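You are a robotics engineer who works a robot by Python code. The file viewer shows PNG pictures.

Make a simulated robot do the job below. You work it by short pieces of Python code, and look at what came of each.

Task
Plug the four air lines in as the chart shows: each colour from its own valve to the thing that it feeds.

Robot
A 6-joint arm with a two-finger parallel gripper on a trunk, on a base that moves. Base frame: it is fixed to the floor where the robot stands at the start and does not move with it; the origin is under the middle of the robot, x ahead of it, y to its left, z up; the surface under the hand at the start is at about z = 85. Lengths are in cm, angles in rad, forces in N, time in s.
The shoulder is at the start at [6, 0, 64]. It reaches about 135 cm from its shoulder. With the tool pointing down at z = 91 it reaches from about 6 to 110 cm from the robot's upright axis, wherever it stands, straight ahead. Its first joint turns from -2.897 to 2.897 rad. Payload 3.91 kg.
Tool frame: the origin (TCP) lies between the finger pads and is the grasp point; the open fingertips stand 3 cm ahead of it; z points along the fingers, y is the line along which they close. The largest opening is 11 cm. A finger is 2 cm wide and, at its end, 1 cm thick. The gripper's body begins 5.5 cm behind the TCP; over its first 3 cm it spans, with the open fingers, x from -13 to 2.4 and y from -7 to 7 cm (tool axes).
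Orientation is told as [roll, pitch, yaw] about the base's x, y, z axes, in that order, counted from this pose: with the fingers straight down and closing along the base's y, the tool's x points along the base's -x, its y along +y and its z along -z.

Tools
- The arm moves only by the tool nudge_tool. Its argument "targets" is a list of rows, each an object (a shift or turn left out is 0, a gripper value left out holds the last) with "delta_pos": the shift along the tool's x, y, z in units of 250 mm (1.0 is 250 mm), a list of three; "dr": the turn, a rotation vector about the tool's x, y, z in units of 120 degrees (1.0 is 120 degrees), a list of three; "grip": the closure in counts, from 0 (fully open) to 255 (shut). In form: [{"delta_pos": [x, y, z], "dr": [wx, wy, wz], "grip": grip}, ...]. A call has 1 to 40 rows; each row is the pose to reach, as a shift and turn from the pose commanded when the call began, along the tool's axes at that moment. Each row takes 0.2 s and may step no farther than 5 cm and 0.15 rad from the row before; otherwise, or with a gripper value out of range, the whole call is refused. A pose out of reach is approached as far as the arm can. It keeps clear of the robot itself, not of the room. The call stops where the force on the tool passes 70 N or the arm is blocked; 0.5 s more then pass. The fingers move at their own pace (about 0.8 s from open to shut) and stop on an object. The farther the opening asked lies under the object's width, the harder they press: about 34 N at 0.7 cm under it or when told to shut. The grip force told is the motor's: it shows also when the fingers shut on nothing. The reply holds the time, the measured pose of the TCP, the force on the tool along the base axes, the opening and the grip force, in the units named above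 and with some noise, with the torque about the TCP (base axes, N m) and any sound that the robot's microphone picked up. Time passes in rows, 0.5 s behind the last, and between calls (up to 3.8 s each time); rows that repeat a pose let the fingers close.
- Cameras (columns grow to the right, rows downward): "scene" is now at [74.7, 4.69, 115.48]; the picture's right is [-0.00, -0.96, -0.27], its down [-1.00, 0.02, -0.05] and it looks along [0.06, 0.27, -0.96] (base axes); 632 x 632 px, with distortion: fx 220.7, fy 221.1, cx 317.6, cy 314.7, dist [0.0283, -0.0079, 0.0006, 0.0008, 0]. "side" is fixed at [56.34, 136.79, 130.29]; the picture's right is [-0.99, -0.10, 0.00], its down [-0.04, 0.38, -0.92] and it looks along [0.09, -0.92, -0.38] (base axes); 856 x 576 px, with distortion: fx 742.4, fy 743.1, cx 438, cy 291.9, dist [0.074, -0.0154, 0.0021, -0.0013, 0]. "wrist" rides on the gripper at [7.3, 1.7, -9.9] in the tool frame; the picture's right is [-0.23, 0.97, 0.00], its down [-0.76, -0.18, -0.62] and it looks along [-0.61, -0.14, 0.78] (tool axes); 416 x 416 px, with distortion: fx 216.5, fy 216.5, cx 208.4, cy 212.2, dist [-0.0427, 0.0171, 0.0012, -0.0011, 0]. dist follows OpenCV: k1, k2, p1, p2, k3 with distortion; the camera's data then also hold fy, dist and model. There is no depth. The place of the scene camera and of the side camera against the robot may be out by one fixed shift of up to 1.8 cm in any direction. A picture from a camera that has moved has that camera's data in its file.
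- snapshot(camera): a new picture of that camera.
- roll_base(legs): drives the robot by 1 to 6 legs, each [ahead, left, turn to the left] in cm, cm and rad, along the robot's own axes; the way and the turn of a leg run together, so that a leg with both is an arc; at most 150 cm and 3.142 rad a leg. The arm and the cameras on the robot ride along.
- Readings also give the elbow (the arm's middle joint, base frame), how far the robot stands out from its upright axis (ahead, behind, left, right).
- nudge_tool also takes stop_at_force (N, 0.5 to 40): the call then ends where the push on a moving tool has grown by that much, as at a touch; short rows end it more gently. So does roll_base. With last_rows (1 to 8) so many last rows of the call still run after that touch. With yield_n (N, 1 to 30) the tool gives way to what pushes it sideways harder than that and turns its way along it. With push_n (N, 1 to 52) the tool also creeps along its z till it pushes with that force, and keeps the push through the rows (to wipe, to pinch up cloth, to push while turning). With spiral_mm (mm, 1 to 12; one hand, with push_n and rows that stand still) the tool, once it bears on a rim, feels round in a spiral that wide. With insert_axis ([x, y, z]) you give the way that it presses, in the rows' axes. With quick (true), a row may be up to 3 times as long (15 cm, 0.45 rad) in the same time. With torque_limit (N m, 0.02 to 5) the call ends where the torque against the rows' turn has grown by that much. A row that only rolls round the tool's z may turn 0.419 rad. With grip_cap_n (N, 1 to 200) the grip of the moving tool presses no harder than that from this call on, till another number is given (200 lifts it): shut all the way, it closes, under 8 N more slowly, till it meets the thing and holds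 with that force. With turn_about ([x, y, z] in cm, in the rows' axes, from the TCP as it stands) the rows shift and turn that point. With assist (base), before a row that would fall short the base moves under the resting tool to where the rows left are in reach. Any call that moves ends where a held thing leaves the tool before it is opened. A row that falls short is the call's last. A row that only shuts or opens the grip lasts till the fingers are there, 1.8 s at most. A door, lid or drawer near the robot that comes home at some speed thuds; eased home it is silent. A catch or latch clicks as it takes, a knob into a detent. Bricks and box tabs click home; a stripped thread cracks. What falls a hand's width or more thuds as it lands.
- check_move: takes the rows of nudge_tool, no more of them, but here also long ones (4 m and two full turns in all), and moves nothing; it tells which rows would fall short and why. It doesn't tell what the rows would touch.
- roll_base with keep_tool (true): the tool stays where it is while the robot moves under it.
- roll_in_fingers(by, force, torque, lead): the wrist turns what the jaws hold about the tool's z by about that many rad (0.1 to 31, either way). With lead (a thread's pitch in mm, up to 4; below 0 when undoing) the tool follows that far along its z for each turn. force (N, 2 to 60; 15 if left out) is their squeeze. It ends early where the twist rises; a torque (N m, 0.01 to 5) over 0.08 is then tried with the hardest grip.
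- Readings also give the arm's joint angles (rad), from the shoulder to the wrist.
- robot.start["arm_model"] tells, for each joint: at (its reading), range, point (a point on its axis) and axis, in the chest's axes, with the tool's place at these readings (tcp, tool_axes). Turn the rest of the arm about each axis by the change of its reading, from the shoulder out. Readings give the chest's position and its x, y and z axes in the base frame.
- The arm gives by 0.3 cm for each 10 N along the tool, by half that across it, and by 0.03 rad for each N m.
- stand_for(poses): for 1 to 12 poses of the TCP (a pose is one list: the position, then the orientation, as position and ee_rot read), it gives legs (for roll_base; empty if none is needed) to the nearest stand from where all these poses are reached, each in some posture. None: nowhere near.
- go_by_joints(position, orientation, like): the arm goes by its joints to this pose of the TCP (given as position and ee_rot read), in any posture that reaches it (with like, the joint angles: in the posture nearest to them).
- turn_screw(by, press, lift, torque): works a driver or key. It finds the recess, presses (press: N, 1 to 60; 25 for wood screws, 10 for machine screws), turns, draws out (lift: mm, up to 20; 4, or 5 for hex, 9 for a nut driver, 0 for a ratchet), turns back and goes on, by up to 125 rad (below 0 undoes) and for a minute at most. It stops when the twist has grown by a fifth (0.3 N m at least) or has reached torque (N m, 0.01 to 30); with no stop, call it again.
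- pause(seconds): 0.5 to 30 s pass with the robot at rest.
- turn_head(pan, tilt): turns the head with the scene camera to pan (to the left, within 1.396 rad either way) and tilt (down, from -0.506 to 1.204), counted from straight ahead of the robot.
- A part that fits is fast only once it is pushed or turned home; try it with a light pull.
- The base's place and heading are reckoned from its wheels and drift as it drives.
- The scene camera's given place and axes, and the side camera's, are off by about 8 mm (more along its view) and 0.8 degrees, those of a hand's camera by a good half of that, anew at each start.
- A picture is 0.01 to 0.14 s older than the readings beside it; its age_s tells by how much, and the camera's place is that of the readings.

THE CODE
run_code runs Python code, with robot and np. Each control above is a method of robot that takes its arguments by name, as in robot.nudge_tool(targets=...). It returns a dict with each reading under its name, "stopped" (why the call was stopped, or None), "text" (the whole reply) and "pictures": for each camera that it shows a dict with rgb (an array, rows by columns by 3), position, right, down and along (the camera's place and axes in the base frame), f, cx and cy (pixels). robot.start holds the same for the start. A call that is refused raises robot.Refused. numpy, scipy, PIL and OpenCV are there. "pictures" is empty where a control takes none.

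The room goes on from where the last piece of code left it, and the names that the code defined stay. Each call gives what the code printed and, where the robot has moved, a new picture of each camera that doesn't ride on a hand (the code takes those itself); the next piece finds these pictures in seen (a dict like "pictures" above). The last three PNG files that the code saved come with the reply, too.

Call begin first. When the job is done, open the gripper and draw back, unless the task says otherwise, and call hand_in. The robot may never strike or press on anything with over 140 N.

Request:
begin()

```text
The code runs in /workdir/runs/start0.
t: 0.0
position: [63.06, 1.49, 113.83]
ee_rot: [0.001, 0.003, 0.0]
ft_force: [0.9, 0.4, 0.7]
ft_torque: [-0.01, -0.02, 0.01]
opening: 11.01
grasp_force: 0.1
joint angles: [-0.026, -0.03, 0.0, 1.482, 0.0, 1.688, 0.026]
elbow: [8.77, 0.04, 123.36]
robot x, y, heading: [-0.13, 0.17, -0.001]
stands out: [76.2, 30.5, 30.5, 30.5]
chest position: [6.16, -0.04, 63.97]
chest axes: [[1.0, 0.0, -0.0029], [0.0, 1.0, -0.0001], [0.0029, 0.0001, 1.0]]
head pan, tilt: [0.276, -0.058]
at 0 s; pictures: scene, side
```

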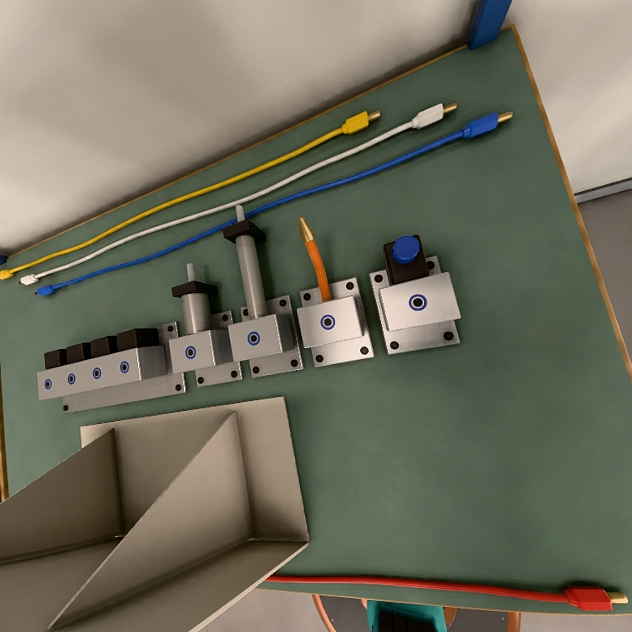

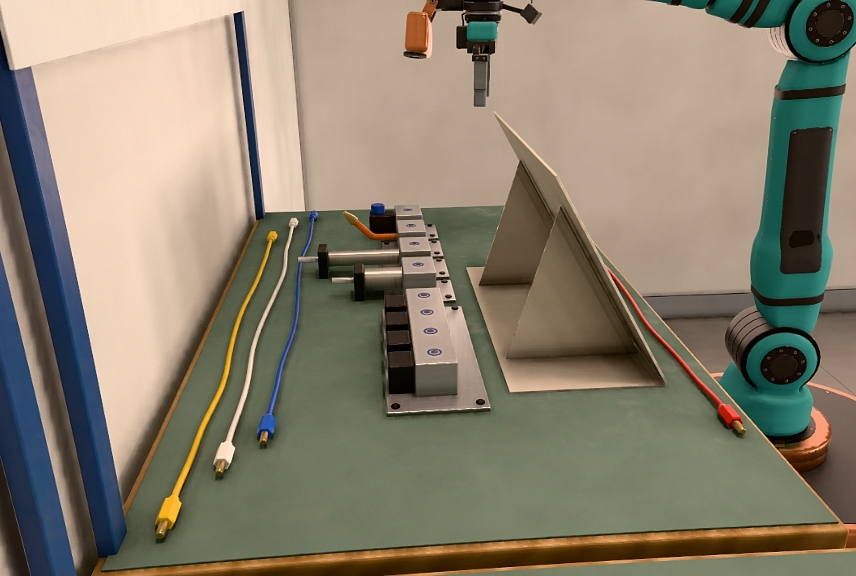

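```python
import json
from PIL import Image
print(robot.start.keys())
for k,v in robot.start.items():
    if k!='pictures': print(k, v)
for k,p in robot.start['pictures'].items():
    print(k,{kk:vv for kk,vv in p.items() if kk!='rgb'})
r=robot.snapshot(camera='wrist')
print(r['text'])
p=r['pictures']['wrist']
print({kk:vv for kk,vv in p.items() if kk!='rgb'})
Image.fromarray(p['rgb']).resize((832,832),Image.LANCZOS).save('w.png')
Image.fromarray(robot.start['pictures']['scene']['rgb']).resize((1264,1264),Image.LANCZOS).save('s.png')
Image.fromarray(robot.start['pictures']['side']['rgb']).resize((1712,1152),Image.LANCZOS).save('d.png')
print([m for m in dir(robot) if not m.startswith('_')])
```

```text
dict_keys(['stopped', 'text', 't', 'position', 'ee_rot', 'ft_force', 'ft_torque', 'opening', 'grasp_force', 'joint angles', 'elbow', 'robot x, y, heading', 'stands out', 'chest position', 'chest axes', 'head pan, tilt', 'pictures', 'arm_model'])
stopped None
text t: 0.0
position: [63.06, 1.49, 113.83]
ee_rot: [0.001, 0.003, 0.0]
ft_force: [0.9, 0.4, 0.7]
ft_torque: [-0.01, -0.02, 0.01]
opening: 11.01
grasp_force: 0.1
joint angles: [-0.026, -0.03, 0.0, 1.482, 0.0, 1.688, 0.026]
elbow: [8.77, 0.04, 123.36]
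robot x, y, heading: [-0.13, 0.17, -0.001]
stands out: [76.2, 30.5, 30.5, 30.5]
chest position: [6.16, -0.04, 63.97]
chest axes: [[1.0, 0.0, -0.0029], [0.0, 1.0, -0.0001], [0.0029, 0.0001, 1.0]]
head pan, tilt: [0.276, -0.058]
t 0.0
position [63.06, 1.49, 113.83]
ee_rot [0.001, 0.003, 0.0]
ft_force [0.9, 0.4, 0.7]
ft_torque [-0.01, -0.02, 0.01]
opening 11.01
grasp_force 0.1
joint angles [-0.026, -0.03, 0.0, 1.482, 0.0, 1.688, 0.026]
elbow [8.77, 0.04, 123.36]
robot x, y, heading [-0.13, 0.17, -0.001]
stands out [76.2, 30.5, 30.5, 30.5]
chest position [6.16, -0.04, 63.97]
chest axes [[1.0, 0.0, -0.0029], [0.0, 1.0, -0.0001], [0.0029, 0.0001, 1.0]]
head pan, tilt [0.276, -0.058]
arm_model {'at': [-0.02653, -0.02915, 0.0, 1.48091, -0.00017, 1.68773, 0.02653], 'range': [[-2.86234, 2.86234], [-1.46608, 2.05949], [0.0, 0.0], [0.03491, 2.56563], [-2.86234, 2.86234], [-2.00713, 2.00713], [-3.00197, 3.00197]], 'point': [[-0.14, 0.0, -14.93], [-0.18, 0.0, 0.07], [-0.75, -0.02, 17.84], [2.54, 0.07, 59.47], [19.36, 0.52, 66.18], [56.28, 1.5, 70.7], [56.31, 1.5, 63.7]], 'axis': [[0.0029, 0.0001, -1.0], [-0.0265, 0.9996, 0.0], [0.0, 0.0, 0.0], [-0.0265, 0.9996, 0.0], [0.9922, 0.0263, 0.1215], [-0.0265, 0.9996, -0.0001], [0.0048, 0.0, -1.0]], 'slides': [False, False, False, False, False, False, False], 'tcp': [56.38, 1.5, 50.2], 'tool_axes': [[-1.0, 0.0001, -0.0048], [0.0001, 1.0, 0.0], [0.0048, 0.0, -1.0]]}
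scene {'position': array([ 74.7 ,   4.69, 115.48]), 'right': array([-3.000e-04, -9.624e-01, -2.716e-01]), 'down': array([-0.9984,  0.0155, -0.0539]), 'along': array([ 0.056 ,  0.2711, -0.9609]), 'f': 220.7, 'cx': 317.6, 'cy': 314.7, 'fy': 221.1, 'dist': array([ 0.0283, -0.0079,  0.0006,  0.0008,  0.    ]), 'model': 'radial', 'age_s': 0.043}
wrist {'position': array([ 55.75,   3.16, 123.55]), 'right': array([ 2.263e-01,  9.740e-01, -8.000e-04]), 'down': array([ 0.763 , -0.1767,  0.6218]), 'along': array([ 0.6056, -0.1413, -0.7831]), 'f': 216.5, 'cx': 208.4, 'cy': 212.2, 'fy': 216.5, 'dist': array([-0.0427,  0.0171,  0.0012, -0.0011,  0.    ]), 'model': 'radial', 'age_s': 0.04}
side {'position': array([ 56.34, 136.79, 130.29]), 'right': array([-0.9949, -0.1005,  0.    ]), 'down': array([-0.0383,  0.3788, -0.9247]), 'along': array([ 0.093 , -0.92  , -0.3807]), 'f': 742.4, 'cx': 438.0, 'cy': 291.9, 'fy': 743.1, 'dist': array([ 0.074 , -0.0154,  0.0021, -0.0013,  0.    ]), 'model': 'radial', 'age_s': 0.017}
taken
{'position': array([ 55.75,   3.16, 123.55]), 'right': array([ 2.263e-01,  9.740e-01, -8.000e-04]), 'down': array([ 0.763 , -0.1767,  0.6218]), 'along': array([ 0.6056, -0.1413, -0.7831]), 'f': 216.5, 'cx': 208.4, 'cy': 212.2, 'fy': 216.5, 'dist': array([-0.0427,  0.0171,  0.0012, -0.0011,  0.    ]), 'model': 'radial', 'age_s': 0.04}
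['Refused', 'start']
at 0 s; pictures: w.png, s.png, d.png
```

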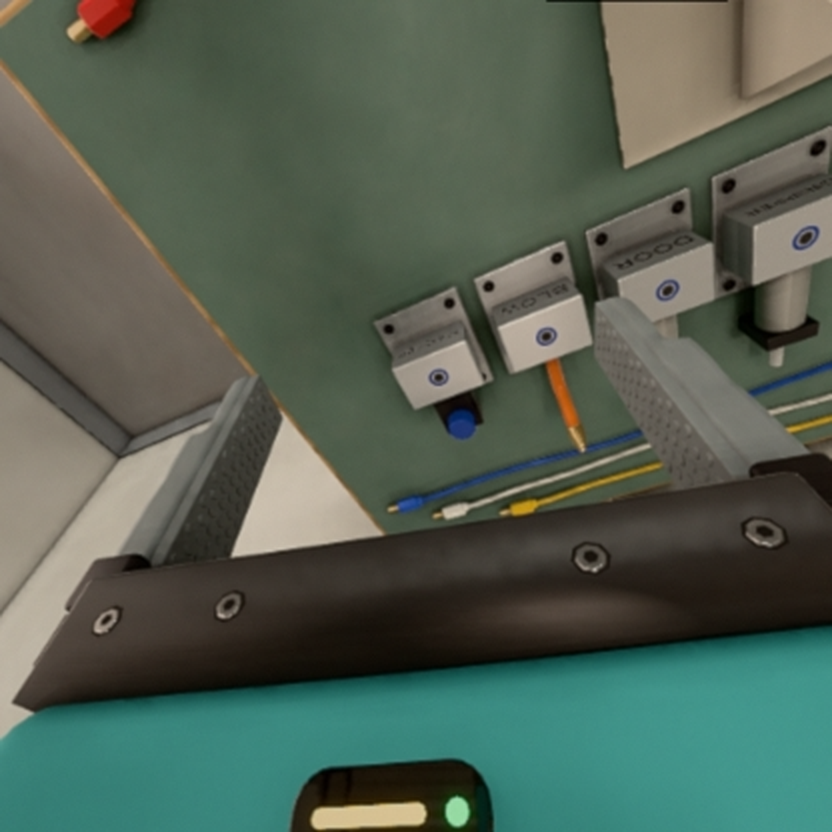

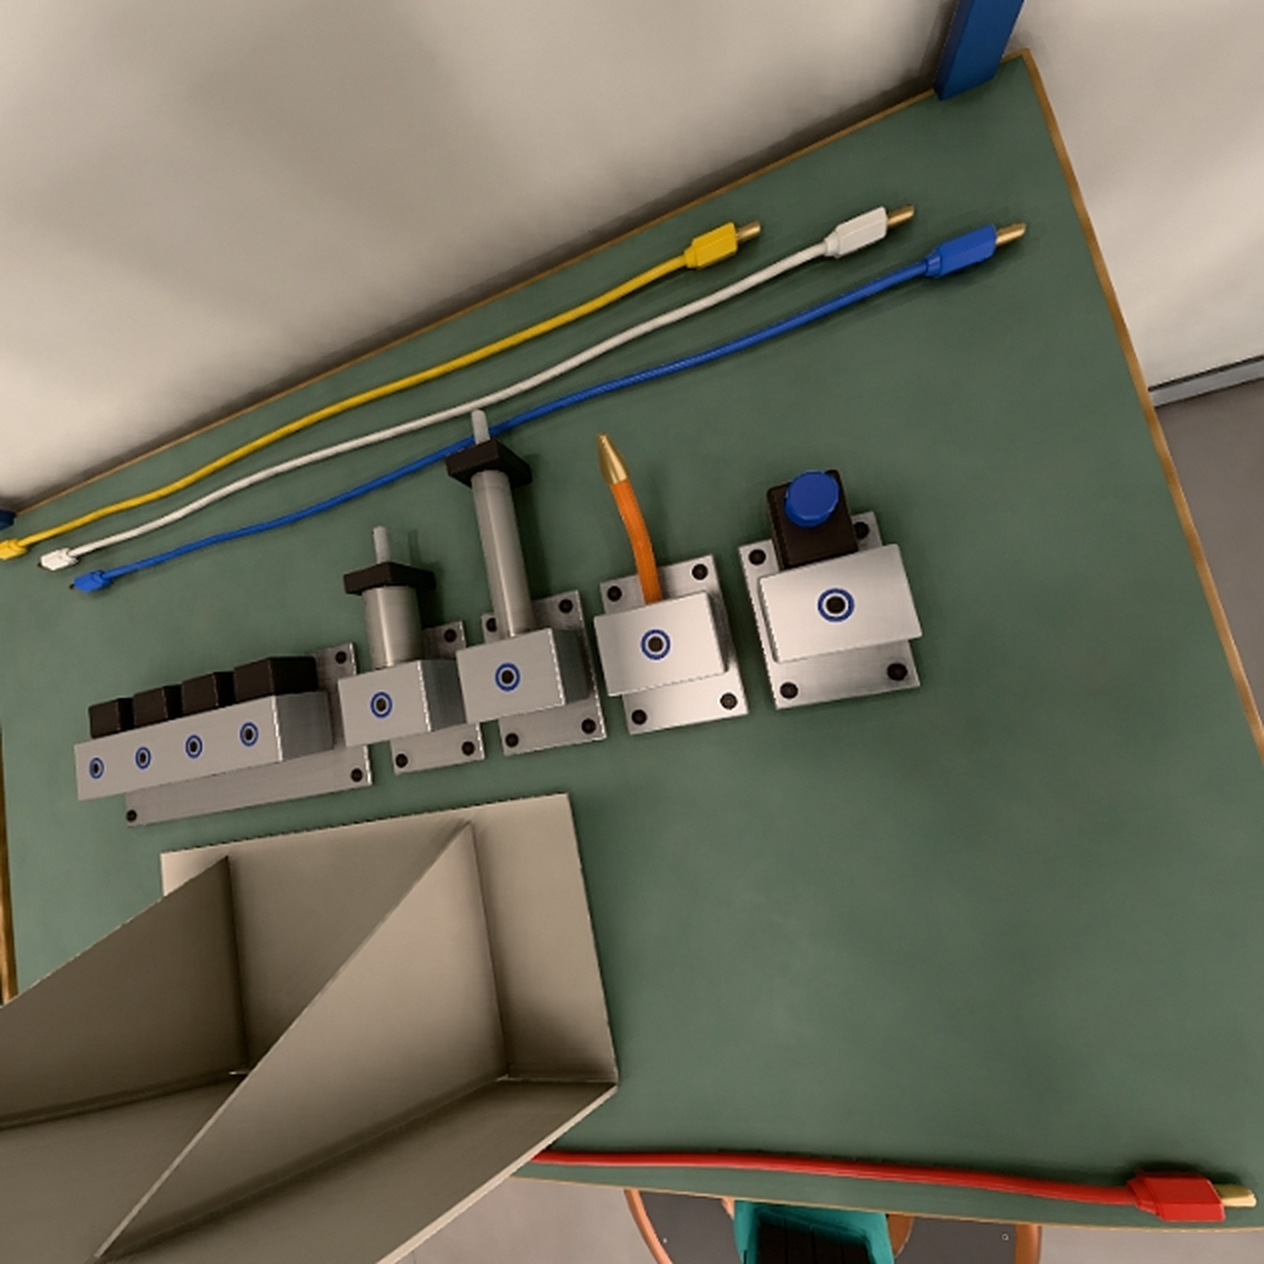

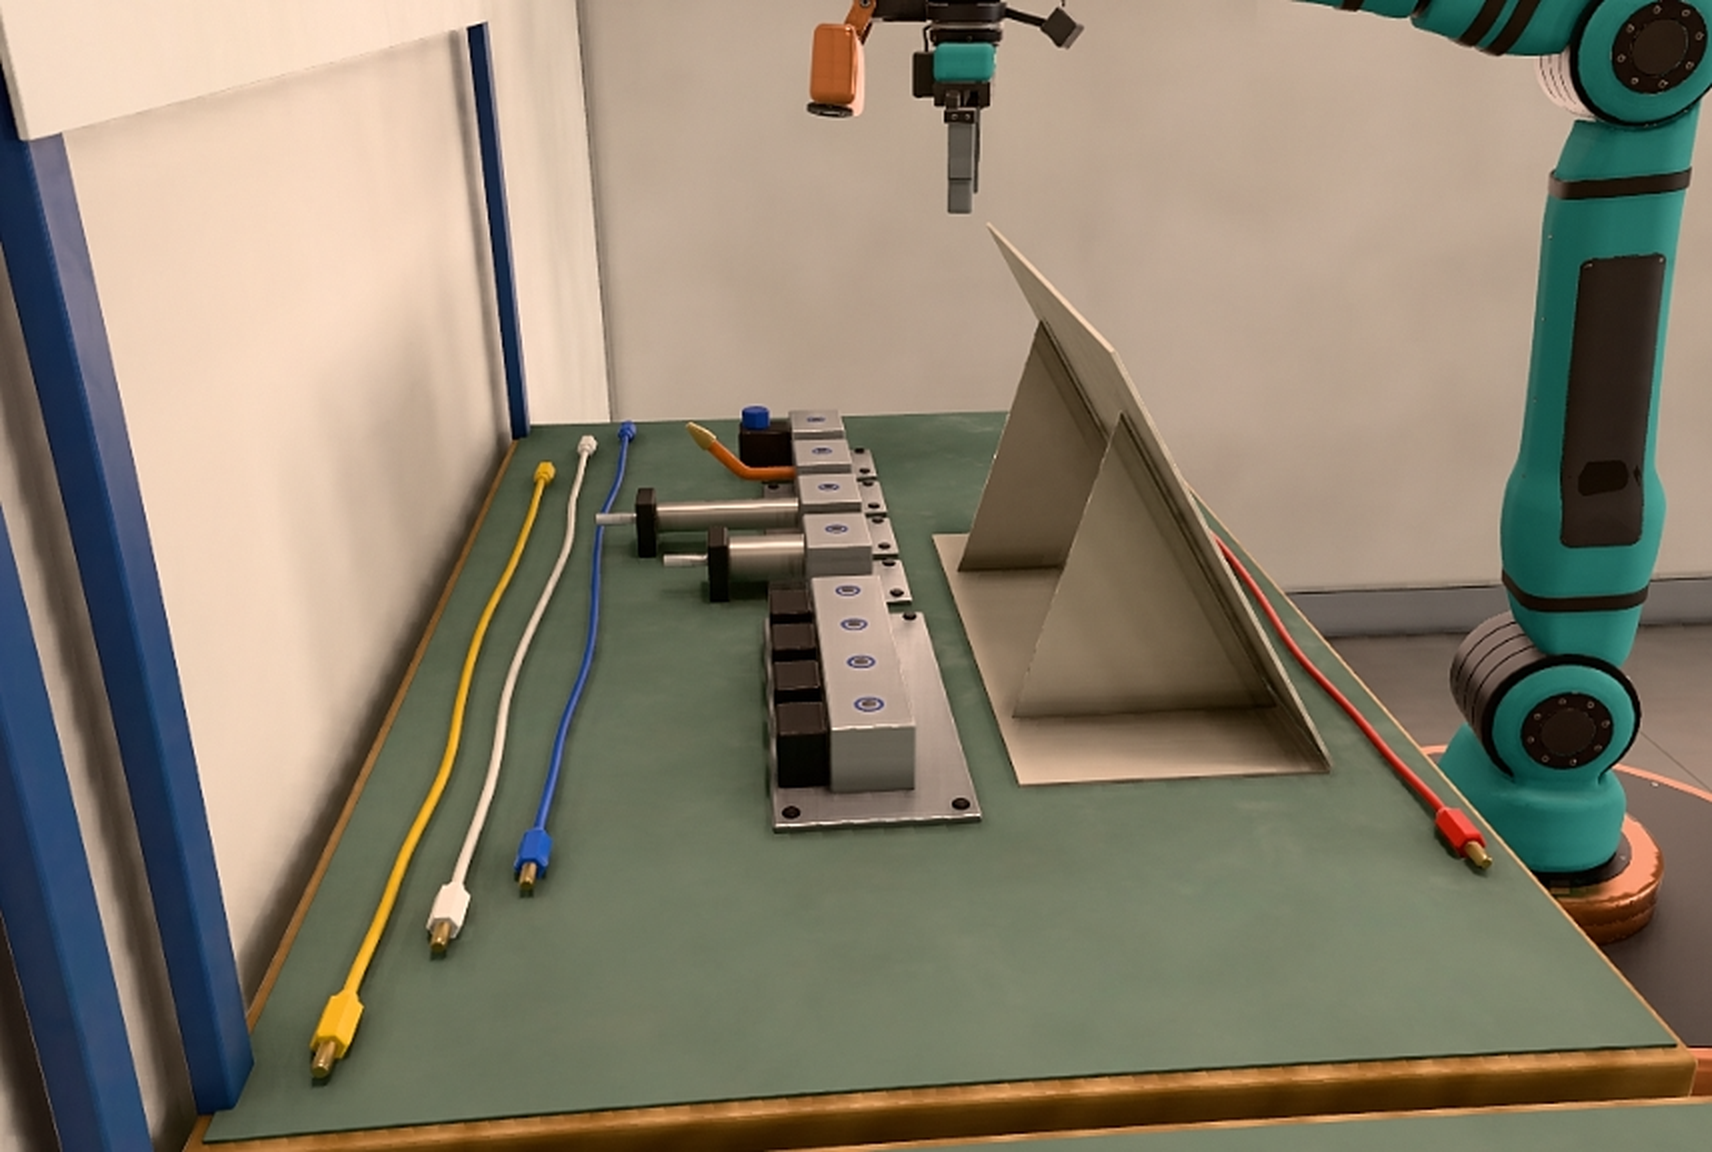

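```python
import cv2
from scipy.spatial.transform import Rotation as Rot
np.set_printoptions(precision=2,suppress=True,linewidth=160)
R0=np.diag([-1.,1,-1])
def Rof(e): return Rot.from_euler('xyz',e).as_matrix()@R0
def eof(R): return Rot.from_matrix(R@R0).as_euler('xyz')
def K(p): return np.array([[p['f'],0,p['cx']],[0,p['fy'],p['cy']],[0,0,1.]])
def CR(p): return np.stack([p['right'],p['down'],p['along']],1)
def ray(p,u,v):
    n=cv2.undistortPointsIter(np.array([[[u,v]]],float),K(p),np.array(p['dist']),None,None,(3,100,1e-9))[0,0]
    d=CR(p)@np.array([n[0],n[1],1.]); return np.array(p['position'],float),d/np.linalg.norm(d)
def onz(p,u,v,z):
    o,d=ray(p,u,v); return o+d*(z-o[2])/d[2]
def proj(p,X):
    X=np.atleast_2d(np.array(X,float)); c=(X-p['position'])@CR(p)
    return cv2.projectPoints(c,np.zeros(3),np.zeros(3),K(p),np.array(p['dist']))[0][:,0]
def tri(obs):
    A=np.zeros((3,3));b=np.zeros(3);rs=[]
    for p,u,v in obs:
        o,d=ray(p,u,v);M=np.eye(3)-np.outer(d,d);A+=M;b+=M@o;rs.append((o,M))
    X=np.linalg.solve(A,b); return X,np.array([np.linalg.norm(M@(X-o)) for o,M in rs])
S0=robot.start['pictures']['scene'];D0=robot.start['pictures']['side'];W0=robot.start['pictures']['wrist']
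pts={'c1':((835,604),(816,419)),'c2':((655,644),(822,451)),'c3':((507,677),(828,487)),'c4':((381,704),(836,528)),
'v_a':((248,734),(848,590)),'v_b':((193,746),(853,624)),'v_c':((142,757),(860,661)),'v_d':((96,768),(869,704)),
'yelR':((712,246),(545,470)),'whR':((858,232),(587,444)),'blR':((962,250),(627,430)),
'yelL':((8,549),(338,1020)),'whL':((56,558),(449,908)),'blL':((90,581),(533,850)),
'standc':((568,794),(933,534)),'standc2':((161,854),(1018,784))}
for k,(a,b) in pts.items():
    print(k,*tri([(S0,a[0]/2-.25,a[1]/2-.25),(D0,b[0]/2-.25,b[1]/2-.25)]))
for n,(u,v) in {'standfrontL':(1331,770),'redL':(1460,830),'tableFL':(1690,1050),'tableBL':(200,1140),'post':(240,1105)}.items(): print(n,onz(D0,u/2,v/2,85))
for n,(u,v) in {'standfrontR':(617,1085),'redR':(1185,1197),'tableBR':(1025,50),'post':(945,95),'edge':(1260,750),'front':(1000,1215)}.items(): print(n,onz(S0,u/2,v/2,85))
for y in (8,12,16): 
    o,d=ray(D0,988/2,224/2);print('top R',o+d*(y-o[1])/d[1])
for y in (44,48,52): 
    o,d=ray(D0,1113/2,350/2);print('top L',o+d*(y-o[1])/d[1])
for y in (-40,-30): 
    o,d=ray(D0,485/2,22/2);print('shelf',o+d*(y-o[1])/d[1])
for y in (70,80): 
    o,d=ray(D0,25/2,138/2);print('shelf',o+d*(y-o[1])/d[1])
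```

```text
c1 [76.59  0.94 90.92] [0.71 0.71]
c2 [74.67 10.44 90.71] [0.65 0.65]
c3 [72.76 20.11 90.6 ] [0.55 0.55]
c4 [70.83 29.84 90.58] [0.53 0.53]
v_a [68.36 42.04 90.53] [0.45 0.45]
v_b [67.27 47.79 90.53] [0.37 0.37]
v_c [66.14 53.5  90.57] [0.34 0.34]
v_d [64.93 59.23 90.54] [0.31 0.31]
yelR [100.86   7.44  87.3 ] [0.37 0.37]
whR [99.34 -1.09 87.31] [0.41 0.41]
blR [96.74 -6.26 87.34] [0.48 0.48]
yelL [86.11 84.51 86.84] [0.37 0.37]
whL [84.5  75.74 86.78] [0.46 0.46]
blL [81.92 70.2  86.71] [0.36 0.36]
standc [64.13 18.06 85.8 ] [0.66 0.66]
standc2 [55.94 59.43 85.79] [0.21 0.21]
standfrontL [36.73 54.2  85.  ]
redL [30.78 60.36 85.  ]
tableFL [25.53 78.14 85.  ]
tableBL [89.18 90.25 85.  ]
post [88.57 88.18 85.  ]
standfrontR [45.86 14.6  85.  ]
redR [ 47.73 -15.18  85.  ]
tableBR [110.89 -10.97  85.  ]
post [109.43  -6.7   85.  ]
edge [ 69.99 -19.01  85.  ]
front [44.64 -7.08 85.  ]
top R [ 59.8    8.   110.39]
top R [ 59.69  12.   111.  ]
top R [ 59.58  16.   111.62]
top L [ 50.8   44.   108.34]
top L [ 51.04  48.   109.28]
top L [ 51.28  52.   110.23]
shelf [118.75 -40.   124.23]
shelf [115.22 -30.   124.57]
shelf [101.48  70.   122.76]
shelf [ 94.72  80.   123.89]
at 0 s; pictures: none, as the robot has not moved
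```

```python
import time
TH=0.197
TB=Rot.from_euler('z',TH).as_matrix()   # table -> base
def T2B(p): return TB@np.array(p,float)
def B2T(p): return TB.T@np.array(p,float)
last=dict(robot.start)
def upd(r):
    global last
    if 'position' in r: last=r
    return r
def pose(): return np.array(last['position'],float),Rof(last['ee_rot'])
def brief(r=None):
    r=r or last
    print('t',r.get('t'),'posT',B2T(r['position']),'rot',r['ee_rot'],'F',r['ft_force'],'M',r['ft_torque'],'open',r['opening'],'gf',r['grasp_force'],'stop',r['stopped'])
    ex=[l for l in r['text'].split('\n') if not any(l.startswith(k) for k in ('t:','position','ee_rot','ft_','opening','grasp_force','joint angles','elbow','robot x','stands out','chest','head pan'))]
    if ex: print('   ',ex)
def mkrows(way,step=3.0,astep=0.1,grip=None,p0=None,Ra=None):
    if p0 is None: p0,Ra=pose()
    rows=[];pc,Rc=p0,Ra
    for p,R in way:
        p=pc if p is None else np.array(p,float); R=Rc if R is None else R
        rv=Rot.from_matrix(Rc.T@R).as_rotvec()
        n=max(1,int(np.ceil(max(np.linalg.norm(p-pc)/step,np.linalg.norm(rv)/astep))))
        for i in range(1,n+1):
            pi=pc+(p-pc)*i/n; Ri=Rc@Rot.from_rotvec(rv*i/n).as_matrix()
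            rows.append((pi,Ri))
        pc,Rc=p,R
    return rows
def rel(rows,p0,Ra,grip=None):
    out=[]
    for p,R in rows:
        d={'delta_pos':[float(x) for x in Ra.T@(p-p0)/25.],'dr':[float(x) for x in Rot.from_matrix(Ra.T@R).as_rotvec()/np.radians(120)]}
        if grip is not None: d['grip']=int(grip)
        out.append(d)
    return out
def go(way,step=3.0,astep=0.1,grip=None,quiet=False,**kw):
    rows=mkrows(way,step,astep)
    while rows:
        p0,Ra=pose()
        ch,rows=rows[:36],rows[36:]
        r=upd(robot.nudge_tool(targets=rel(ch,p0,Ra,grip),**kw))
        if r['stopped']: break
    if not quiet or r['stopped']: brief(r)
    return r
def chk(way,step=10,astep=0.3):
    p0,Ra=pose(); r=robot.check_move(targets=rel(mkrows(way,step,astep),p0,Ra)); print(r['text']); return r
def snap(c): return robot.snapshot(camera=c)['pictures'][c]
def save(p,name,sc=2,box=None):
    im=Image.fromarray(p['rgb'] if isinstance(p,dict) else p)
    if box: im=im.crop(box)
    im.resize((int(im.width*sc),int(im.height*sc)),Image.LANCZOS).save(name)
def RT(yaw=0,pitch=0,roll=0): return Rof([roll,pitch,yaw+TH])
way=[([63,1.5,126],None),(T2B([26,22,126]),RT(0,-0.3))]
chk(way)
```

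```text
every row is in reach
at 0 s; pictures: scene, side
```

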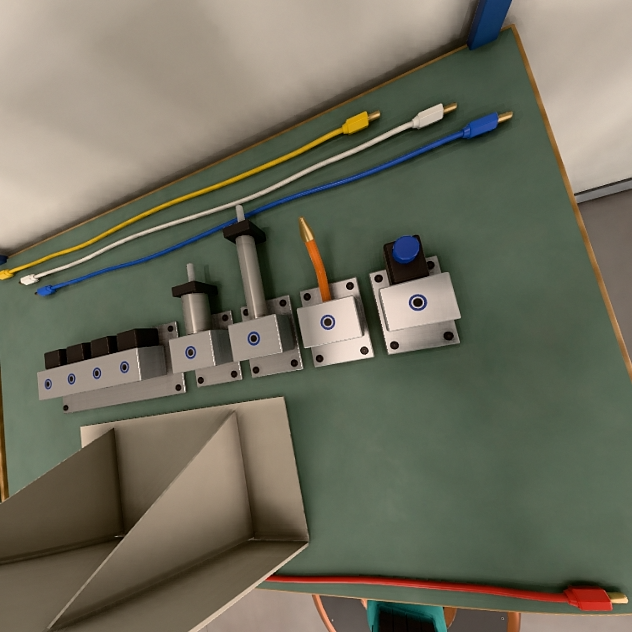

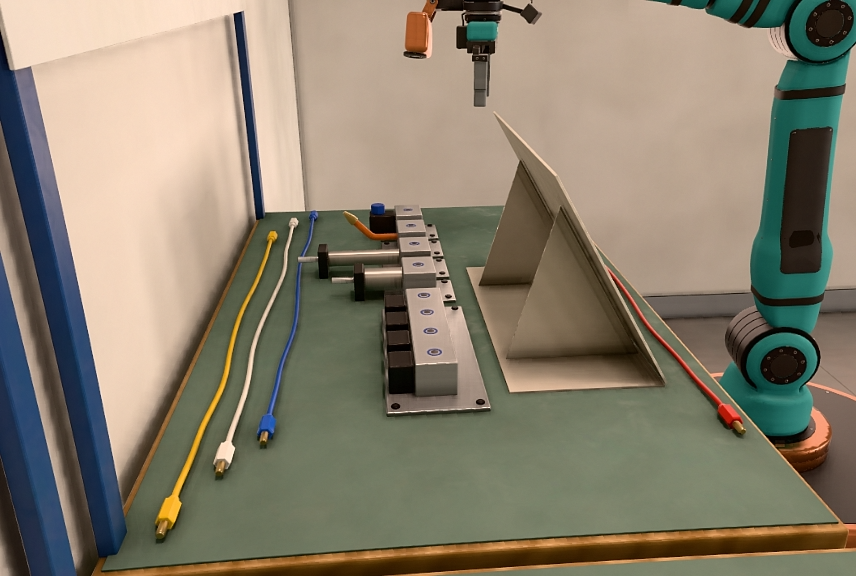

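```python
r=go([([63,1.5,126],None),(T2B([26,24,122]),RT(0,-0.35))])
print(r['text'])
r=upd(robot.turn_head(pan=0,tilt=-0.3)); print(r['text'])
S=snap('scene');print({k:v for k,v in S.items() if k!='rgb'}); save(S,'s.png')
save(snap('wrist'),'w.png')
```

```text
t 5.5 posT [ 25.86  23.84 121.99] rot [-0.004, -0.354, 0.198] F [0.6, 0.0, -0.8] M [-0.02, 0.0, -0.02] open 11.01 gf 0.0 stop None
    ["joints allow a turn about the tool's z of: [1.92, -4.014]"]
t: 5.5
position: [20.69, 28.44, 121.99]
ee_rot: [-0.004, -0.354, 0.198]
ft_force: [0.6, 0.0, -0.8]
ft_torque: [-0.02, 0.0, -0.02]
opening: 11.01
grasp_force: 0.0
joint angles: [-1.297, -0.457, 0.0, 1.702, -0.319, 1.728, 1.023]
elbow: [0.02, -21.23, 119.09]
joints allow a turn about the tool's z of: [1.92, -4.014]
robot x, y, heading: [-0.13, 0.17, -0.001]
stands out: [31.7, 30.5, 35.9, 30.5]
chest position: [6.05, -0.11, 63.87]
chest axes: [[1.0, 0.0001, -0.0009], [-0.0001, 1.0, 0.0003], [0.0009, -0.0003, 1.0]]
head pan, tilt: [0.276, -0.058]
t: 6.7
position: [20.68, 28.45, 122.0]
ee_rot: [-0.005, -0.354, 0.198]
ft_force: [-0.1, 0.5, 0.8]
ft_torque: [-0.01, 0.04, 0.01]
opening: 11.01
grasp_force: 0.0
joint angles: [-1.297, -0.457, 0.0, 1.7, -0.319, 1.728, 1.023]
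elbow: [-0.07, -20.99, 119.38]
robot x, y, heading: [-0.13, 0.17, -0.001]
stands out: [33.1, 30.5, 35.6, 30.5]
chest position: [6.05, -0.11, 63.87]
chest axes: [[1.0, 0.0, -0.0009], [0.0, 1.0, 0.0003], [0.0009, -0.0003, 1.0]]
head pan, tilt: [0.0, -0.3]
{'position': array([ 33.17,  31.04, 129.15]), 'right': array([ 0.19, -0.98,  0.  ]), 'down': array([-0.78, -0.16, -0.61]), 'along': array([ 0.6 ,  0.11, -0.79]), 'f': 220.7, 'cx': 317.6, 'cy': 314.7, 'fy': 221.1, 'dist': array([ 0.03, -0.01,  0.  ,  0.  ,  0.  ]), 'model': 'radial', 'age_s': 0.05}
at 7 s; pictures: scene, side, s.png, w.png
```

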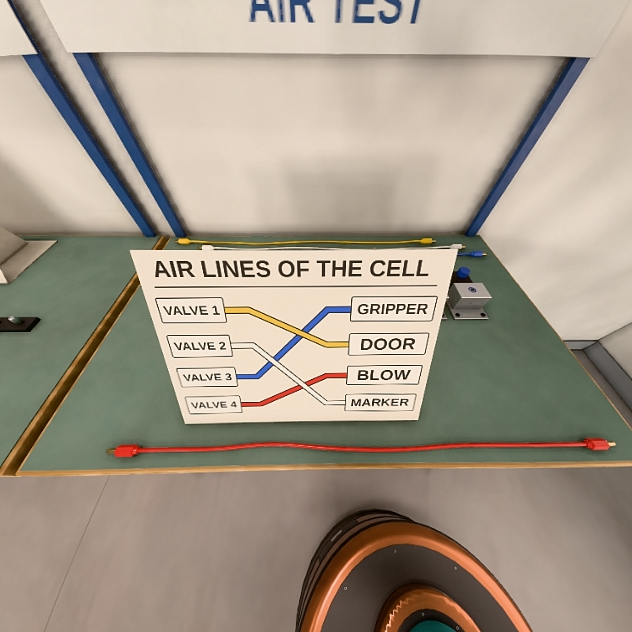

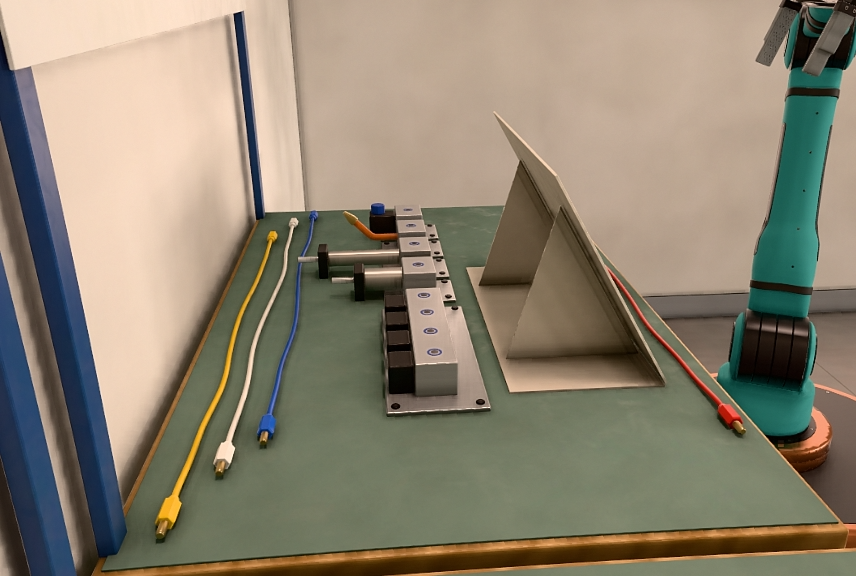

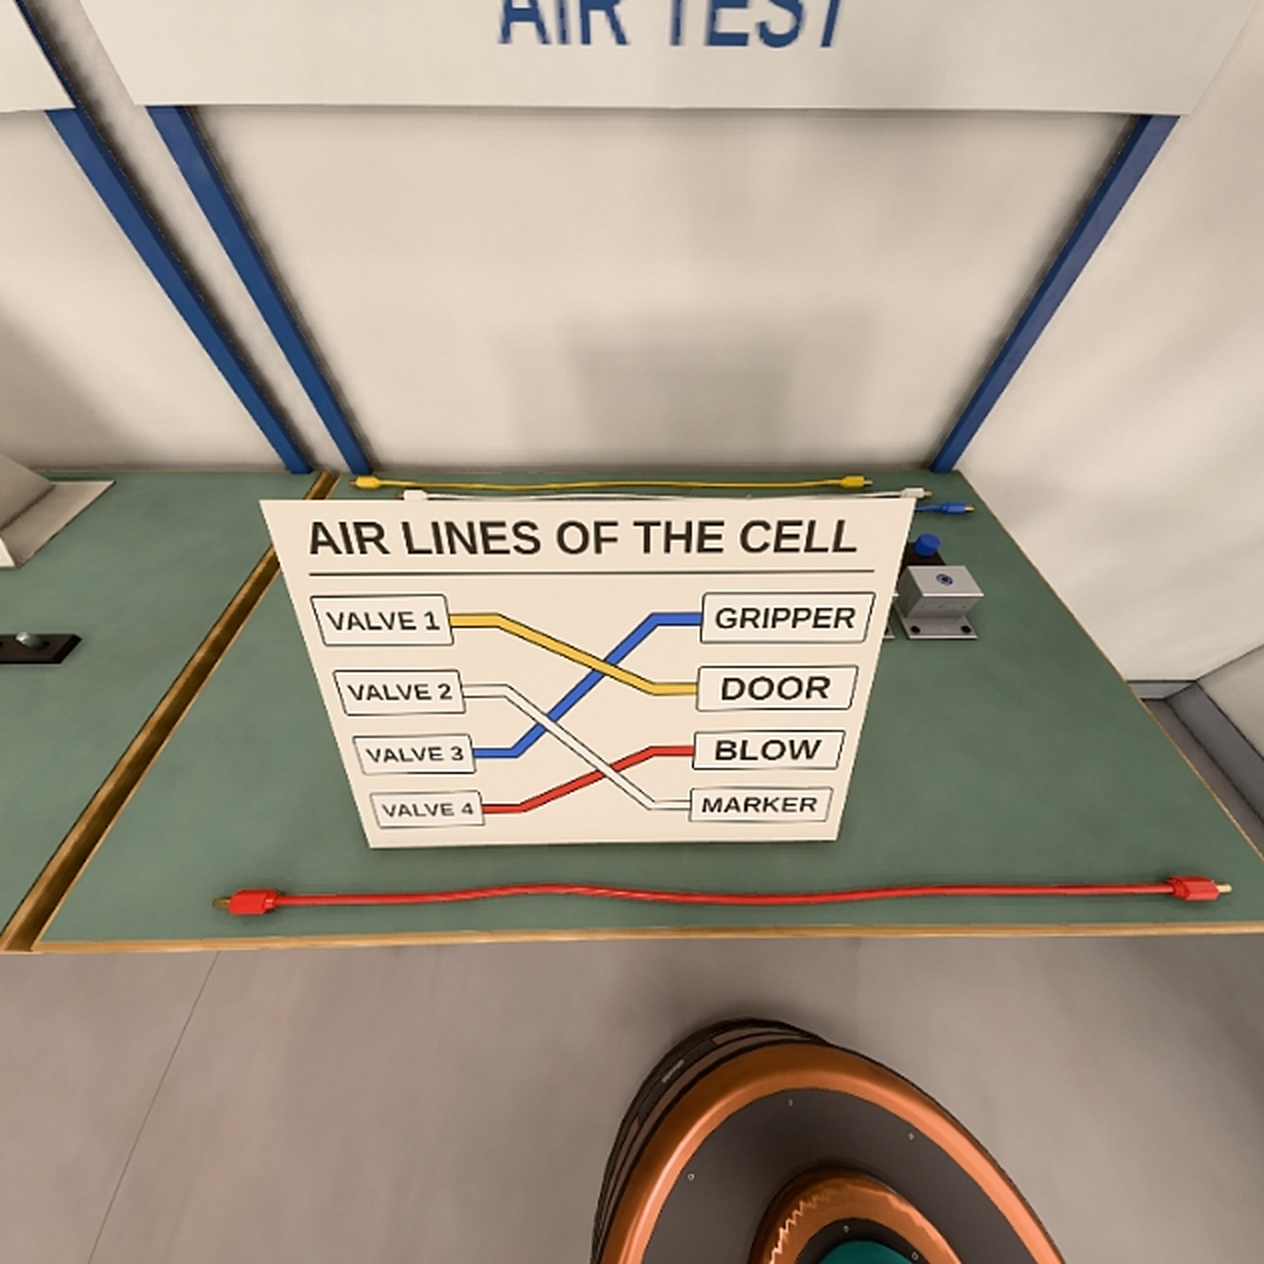

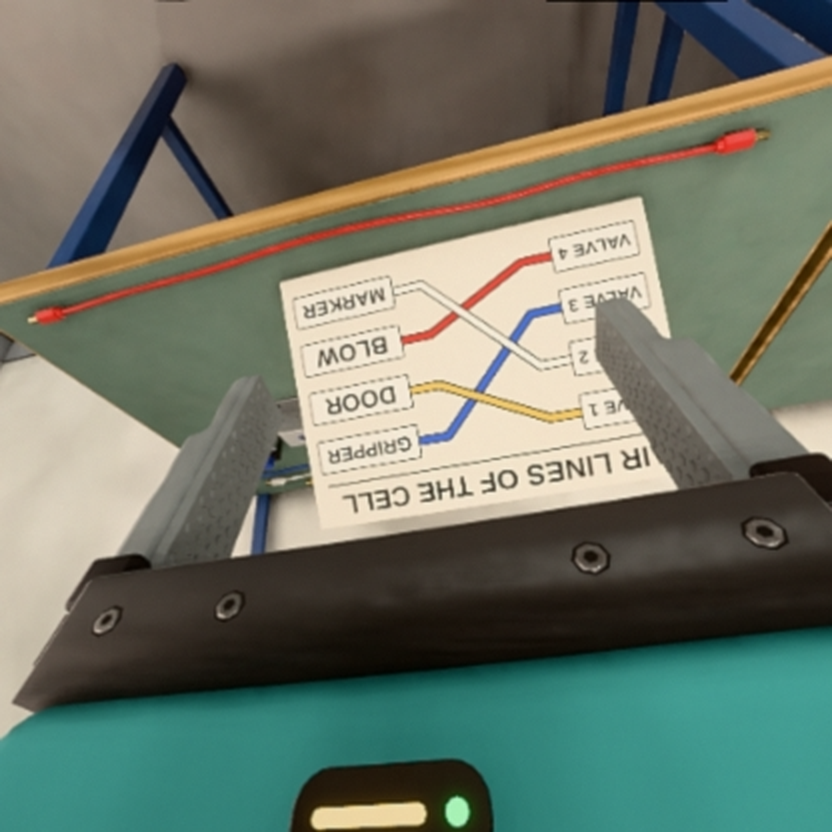

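```python
views=[]
def rec(tag=''):
    s=snap('scene');w=snap('wrist')
    v={'tag':tag,'S':s,'W':w,'pos':np.array(last['position']),'rot':np.array(last['ee_rot']),'head':last['head pan, tilt'],'base':last['robot x, y, heading'],'q':last['joint angles']}
    views.append(v);return v
rec('chart')
upd(robot.turn_head(pan=0,tilt=0.0))
go([(T2B([30,24,128]),RT(0,0)),(T2B([70,34,126]),RT(0,0)),(T2B([72,34,118]),RT(0,0))])
upd(robot.pause(seconds=0.5));brief()
v=rec('overvalves');save(v['S'],'s.png');save(v['W'],'w.png')
p,R=pose();print(R.T@(v['S']['position']-p),R.T@CR(v['S']))
print(last['text'])
```

```text
t 12.8 posT [ 68.03  33.79 125.77] rot [0.006, -0.004, 0.197] F [-0.4, -0.2, 0.1] M [0.04, 0.01, 0.01] open 11.01 gf 0.1 stop None
    ['out of reach, approached as far as the arm can: row 18 (row 18: joint 5 at its end (1 is at the shoulder); short by 2.1 cm and 0.0 rad)', "joints allow a turn about the tool's z of: [1.745, -2.793]"]
t 13.3 posT [ 67.83  33.75 125.94] rot [0.006, -0.004, 0.197] F [-0.1, -1.2, 0.2] M [0.02, 0.02, -0.01] open 11.01 gf 0.1 stop None
    ['mean force: [-0.11, 0.01, 0.35]']
[-11.09  -0.09  -1.07] [[-0.  1.  0.]
 [-1. -0. -0.]
 [-0. -0.  1.]]
t: 13.3
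position: [59.91, 46.37, 125.94]
ee_rot: [0.006, -0.004, 0.197]
ft_force: [-0.1, -1.2, 0.2]
mean force: [-0.11, 0.01, 0.35]
ft_torque: [0.02, 0.02, -0.01]
opening: 11.01
grasp_force: 0.1
joint angles: [-0.709, 0.323, 0.0, 0.798, 0.002, 2.011, 0.513]
elbow: [23.79, 15.06, 119.1]
robot x, y, heading: [-0.13, 0.17, -0.001]
stands out: [73.1, 30.5, 53.4, 30.5]
chest position: [6.2, 0.27, 63.92]
chest axes: [[1.0, 0.0, -0.0035], [0.0, 1.0, -0.0022], [0.0035, 0.0022, 1.0]]
head pan, tilt: [-0.002, 0.0]
at 13 s; pictures: scene, side, s.png, w.png
```

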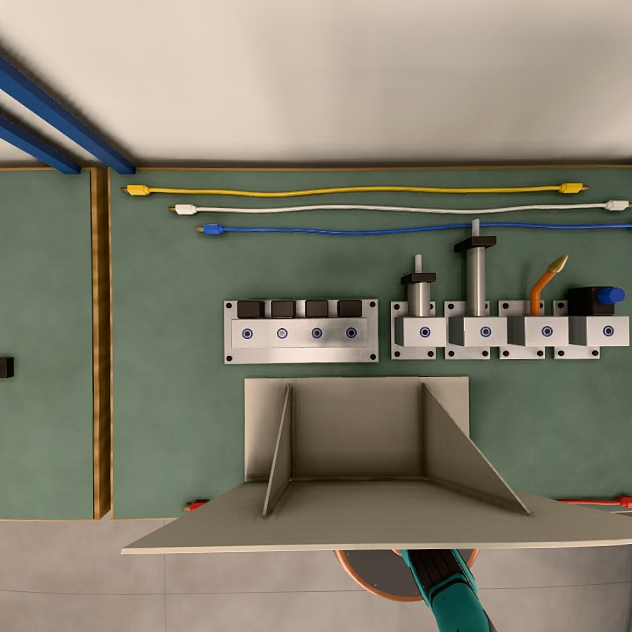

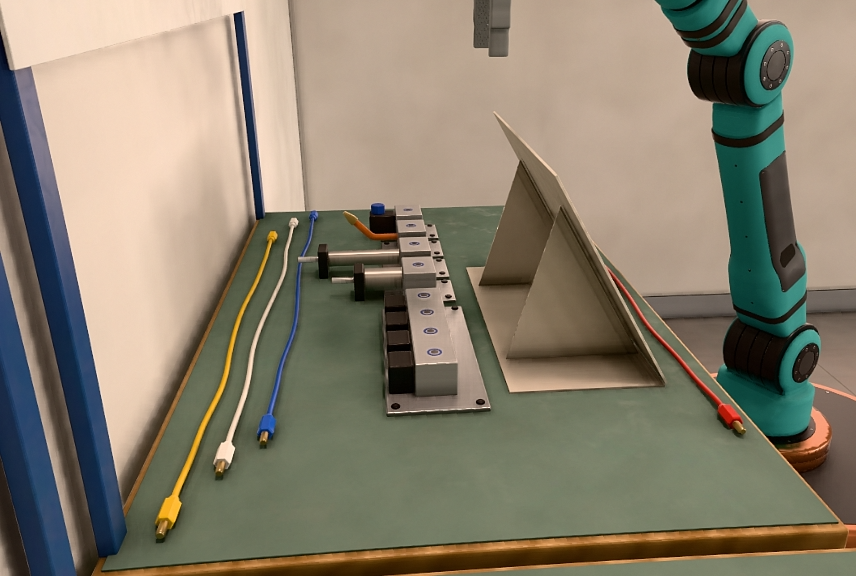

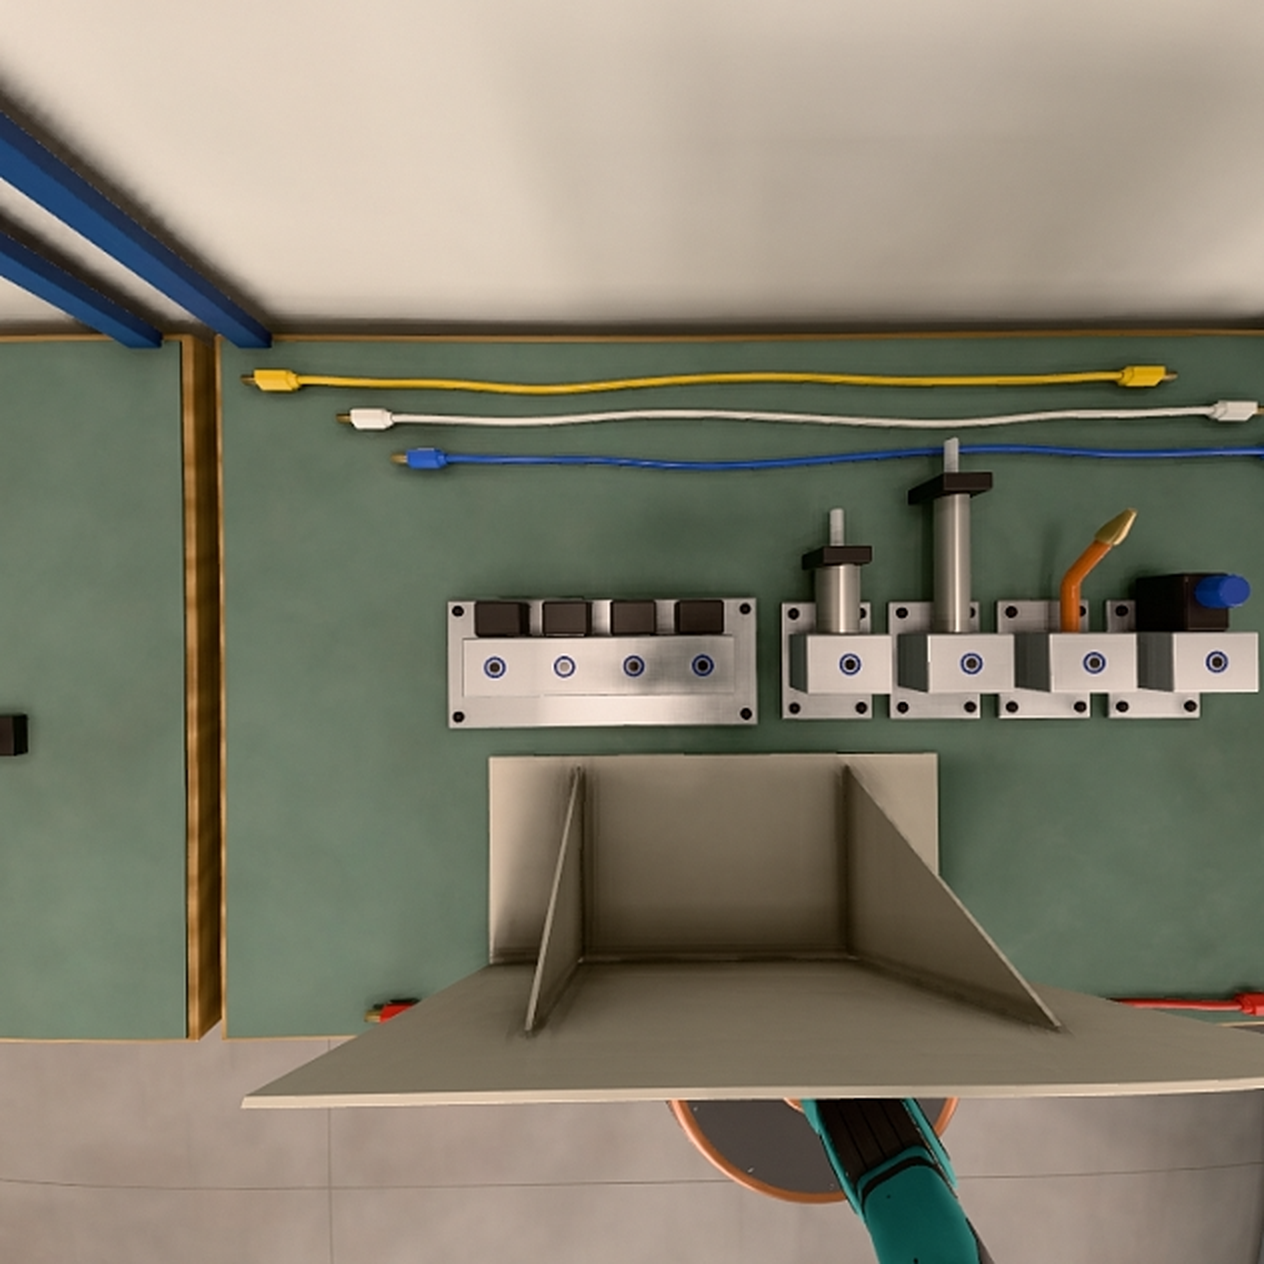

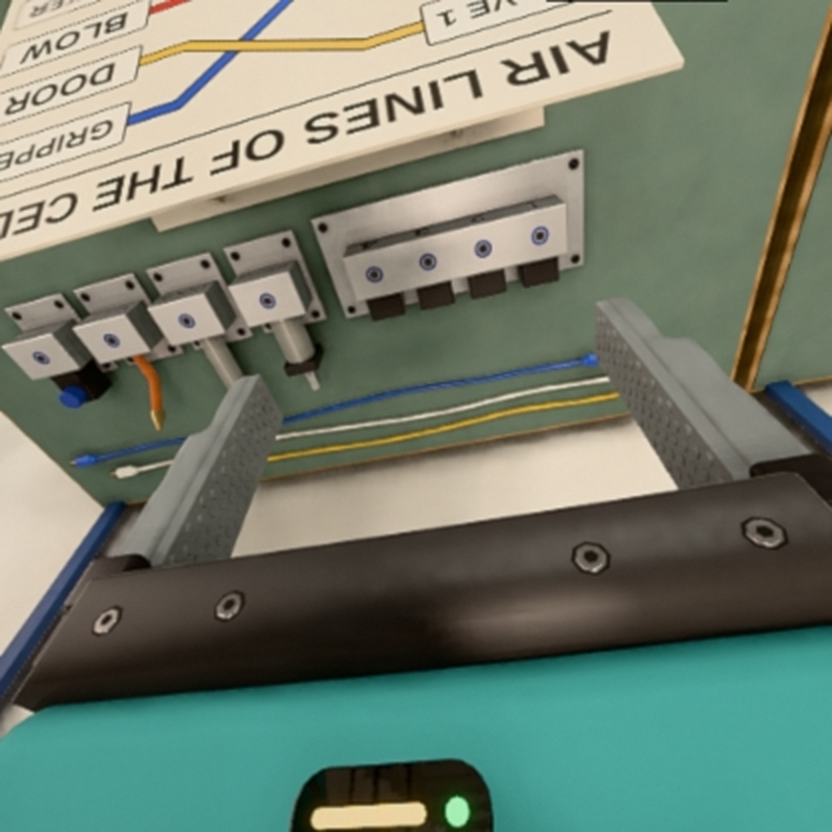

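```python
AM=robot.start['arm_model']
AT=np.array(AM['at']);AP=np.array(AM['point']);AX=np.array(AM['axis']);RNG=np.array(AM['range'])
def fk(q,cp=None,cR=None):
    if cp is None: cp=np.array(last['chest position']);cR=np.array(last['chest axes']).T
    R=np.eye(3);t=np.zeros(3);P=[];Rs=[]
    for i in range(7):
        P.append(R@AP[i]+t)
        if i!=2:
            Ri=Rot.from_rotvec(AX[i]/np.linalg.norm(AX[i])*(q[i]-AT[i])).as_matrix()
            t=t+R@(AP[i]-Ri@AP[i]);R=R@Ri
        Rs.append(cR@R)
    tcp=R@np.array(AM['tcp'])+t;Rt=R@np.array(AM['tool_axes']).T
    return cp+cR@tcp,cR@Rt,np.array([cp+cR@x for x in P])
a,b,P=fk(last['joint angles']);print(a,eof(b),last['position'],last['ee_rot']);print(P)
go([(T2B([64,30,119]),RT(0,0))])
upd(robot.pause(seconds=0.5));v=rec('a');save(v['W'],'w.png',3)
go([(T2B([66,5,119]),RT(0,0))])
upd(robot.pause(seconds=0.5));v=rec('b')
go([(T2B([64,-12,119]),RT(0,0)),(T2B([58,-15,105]),RT(0,0))])
upd(robot.pause(seconds=0.5));v=rec('c');save(v['S'],'s.png');save(v['W'],'w2.png',3)
```

```text
[ 59.67  46.45 126.06] [ 0.   -0.01  0.2 ] [59.91, 46.37, 125.94] [0.006, -0.004, 0.197]
[[  6.01   0.24  48.99]
 [  6.02   0.27  63.99]
 [ 10.31   3.98  80.84]
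 [ 23.66  15.49 118.7 ]
 [ 34.12  24.48 130.44]
 [ 59.56  46.34 146.56]
 [ 59.6   46.37 139.56]]
t 14.5 posT [ 64.14  29.97 118.89] rot [0.006, -0.004, 0.197] F [-0.5, -0.2, -0.2] M [-0.02, 0.02, -0.02] open 11.01 gf 0.1 stop None
    ["joints allow a turn about the tool's z of: [2.269, -3.142]"]
t 17.7 posT [ 66.07   4.96 118.89] rot [-0.006, 0.004, 0.198] F [-0.5, 0.6, 0.6] M [-0.04, -0.02, -0.01] open 11.01 gf 0.0 stop None
    ["joints allow a turn about the tool's z of: [2.618, -2.793]"]
t 21.7 posT [ 58.16 -15.22 105.04] rot [0.001, -0.002, 0.199] F [0.3, -0.3, 0.6] M [0.01, 0.03, 0.02] open 11.01 gf 0.0 stop None
    ["joints allow a turn about the tool's z of: [3.142, -2.618]"]
at 22 s; pictures: scene, side, w.png, s.png, w2.png
```

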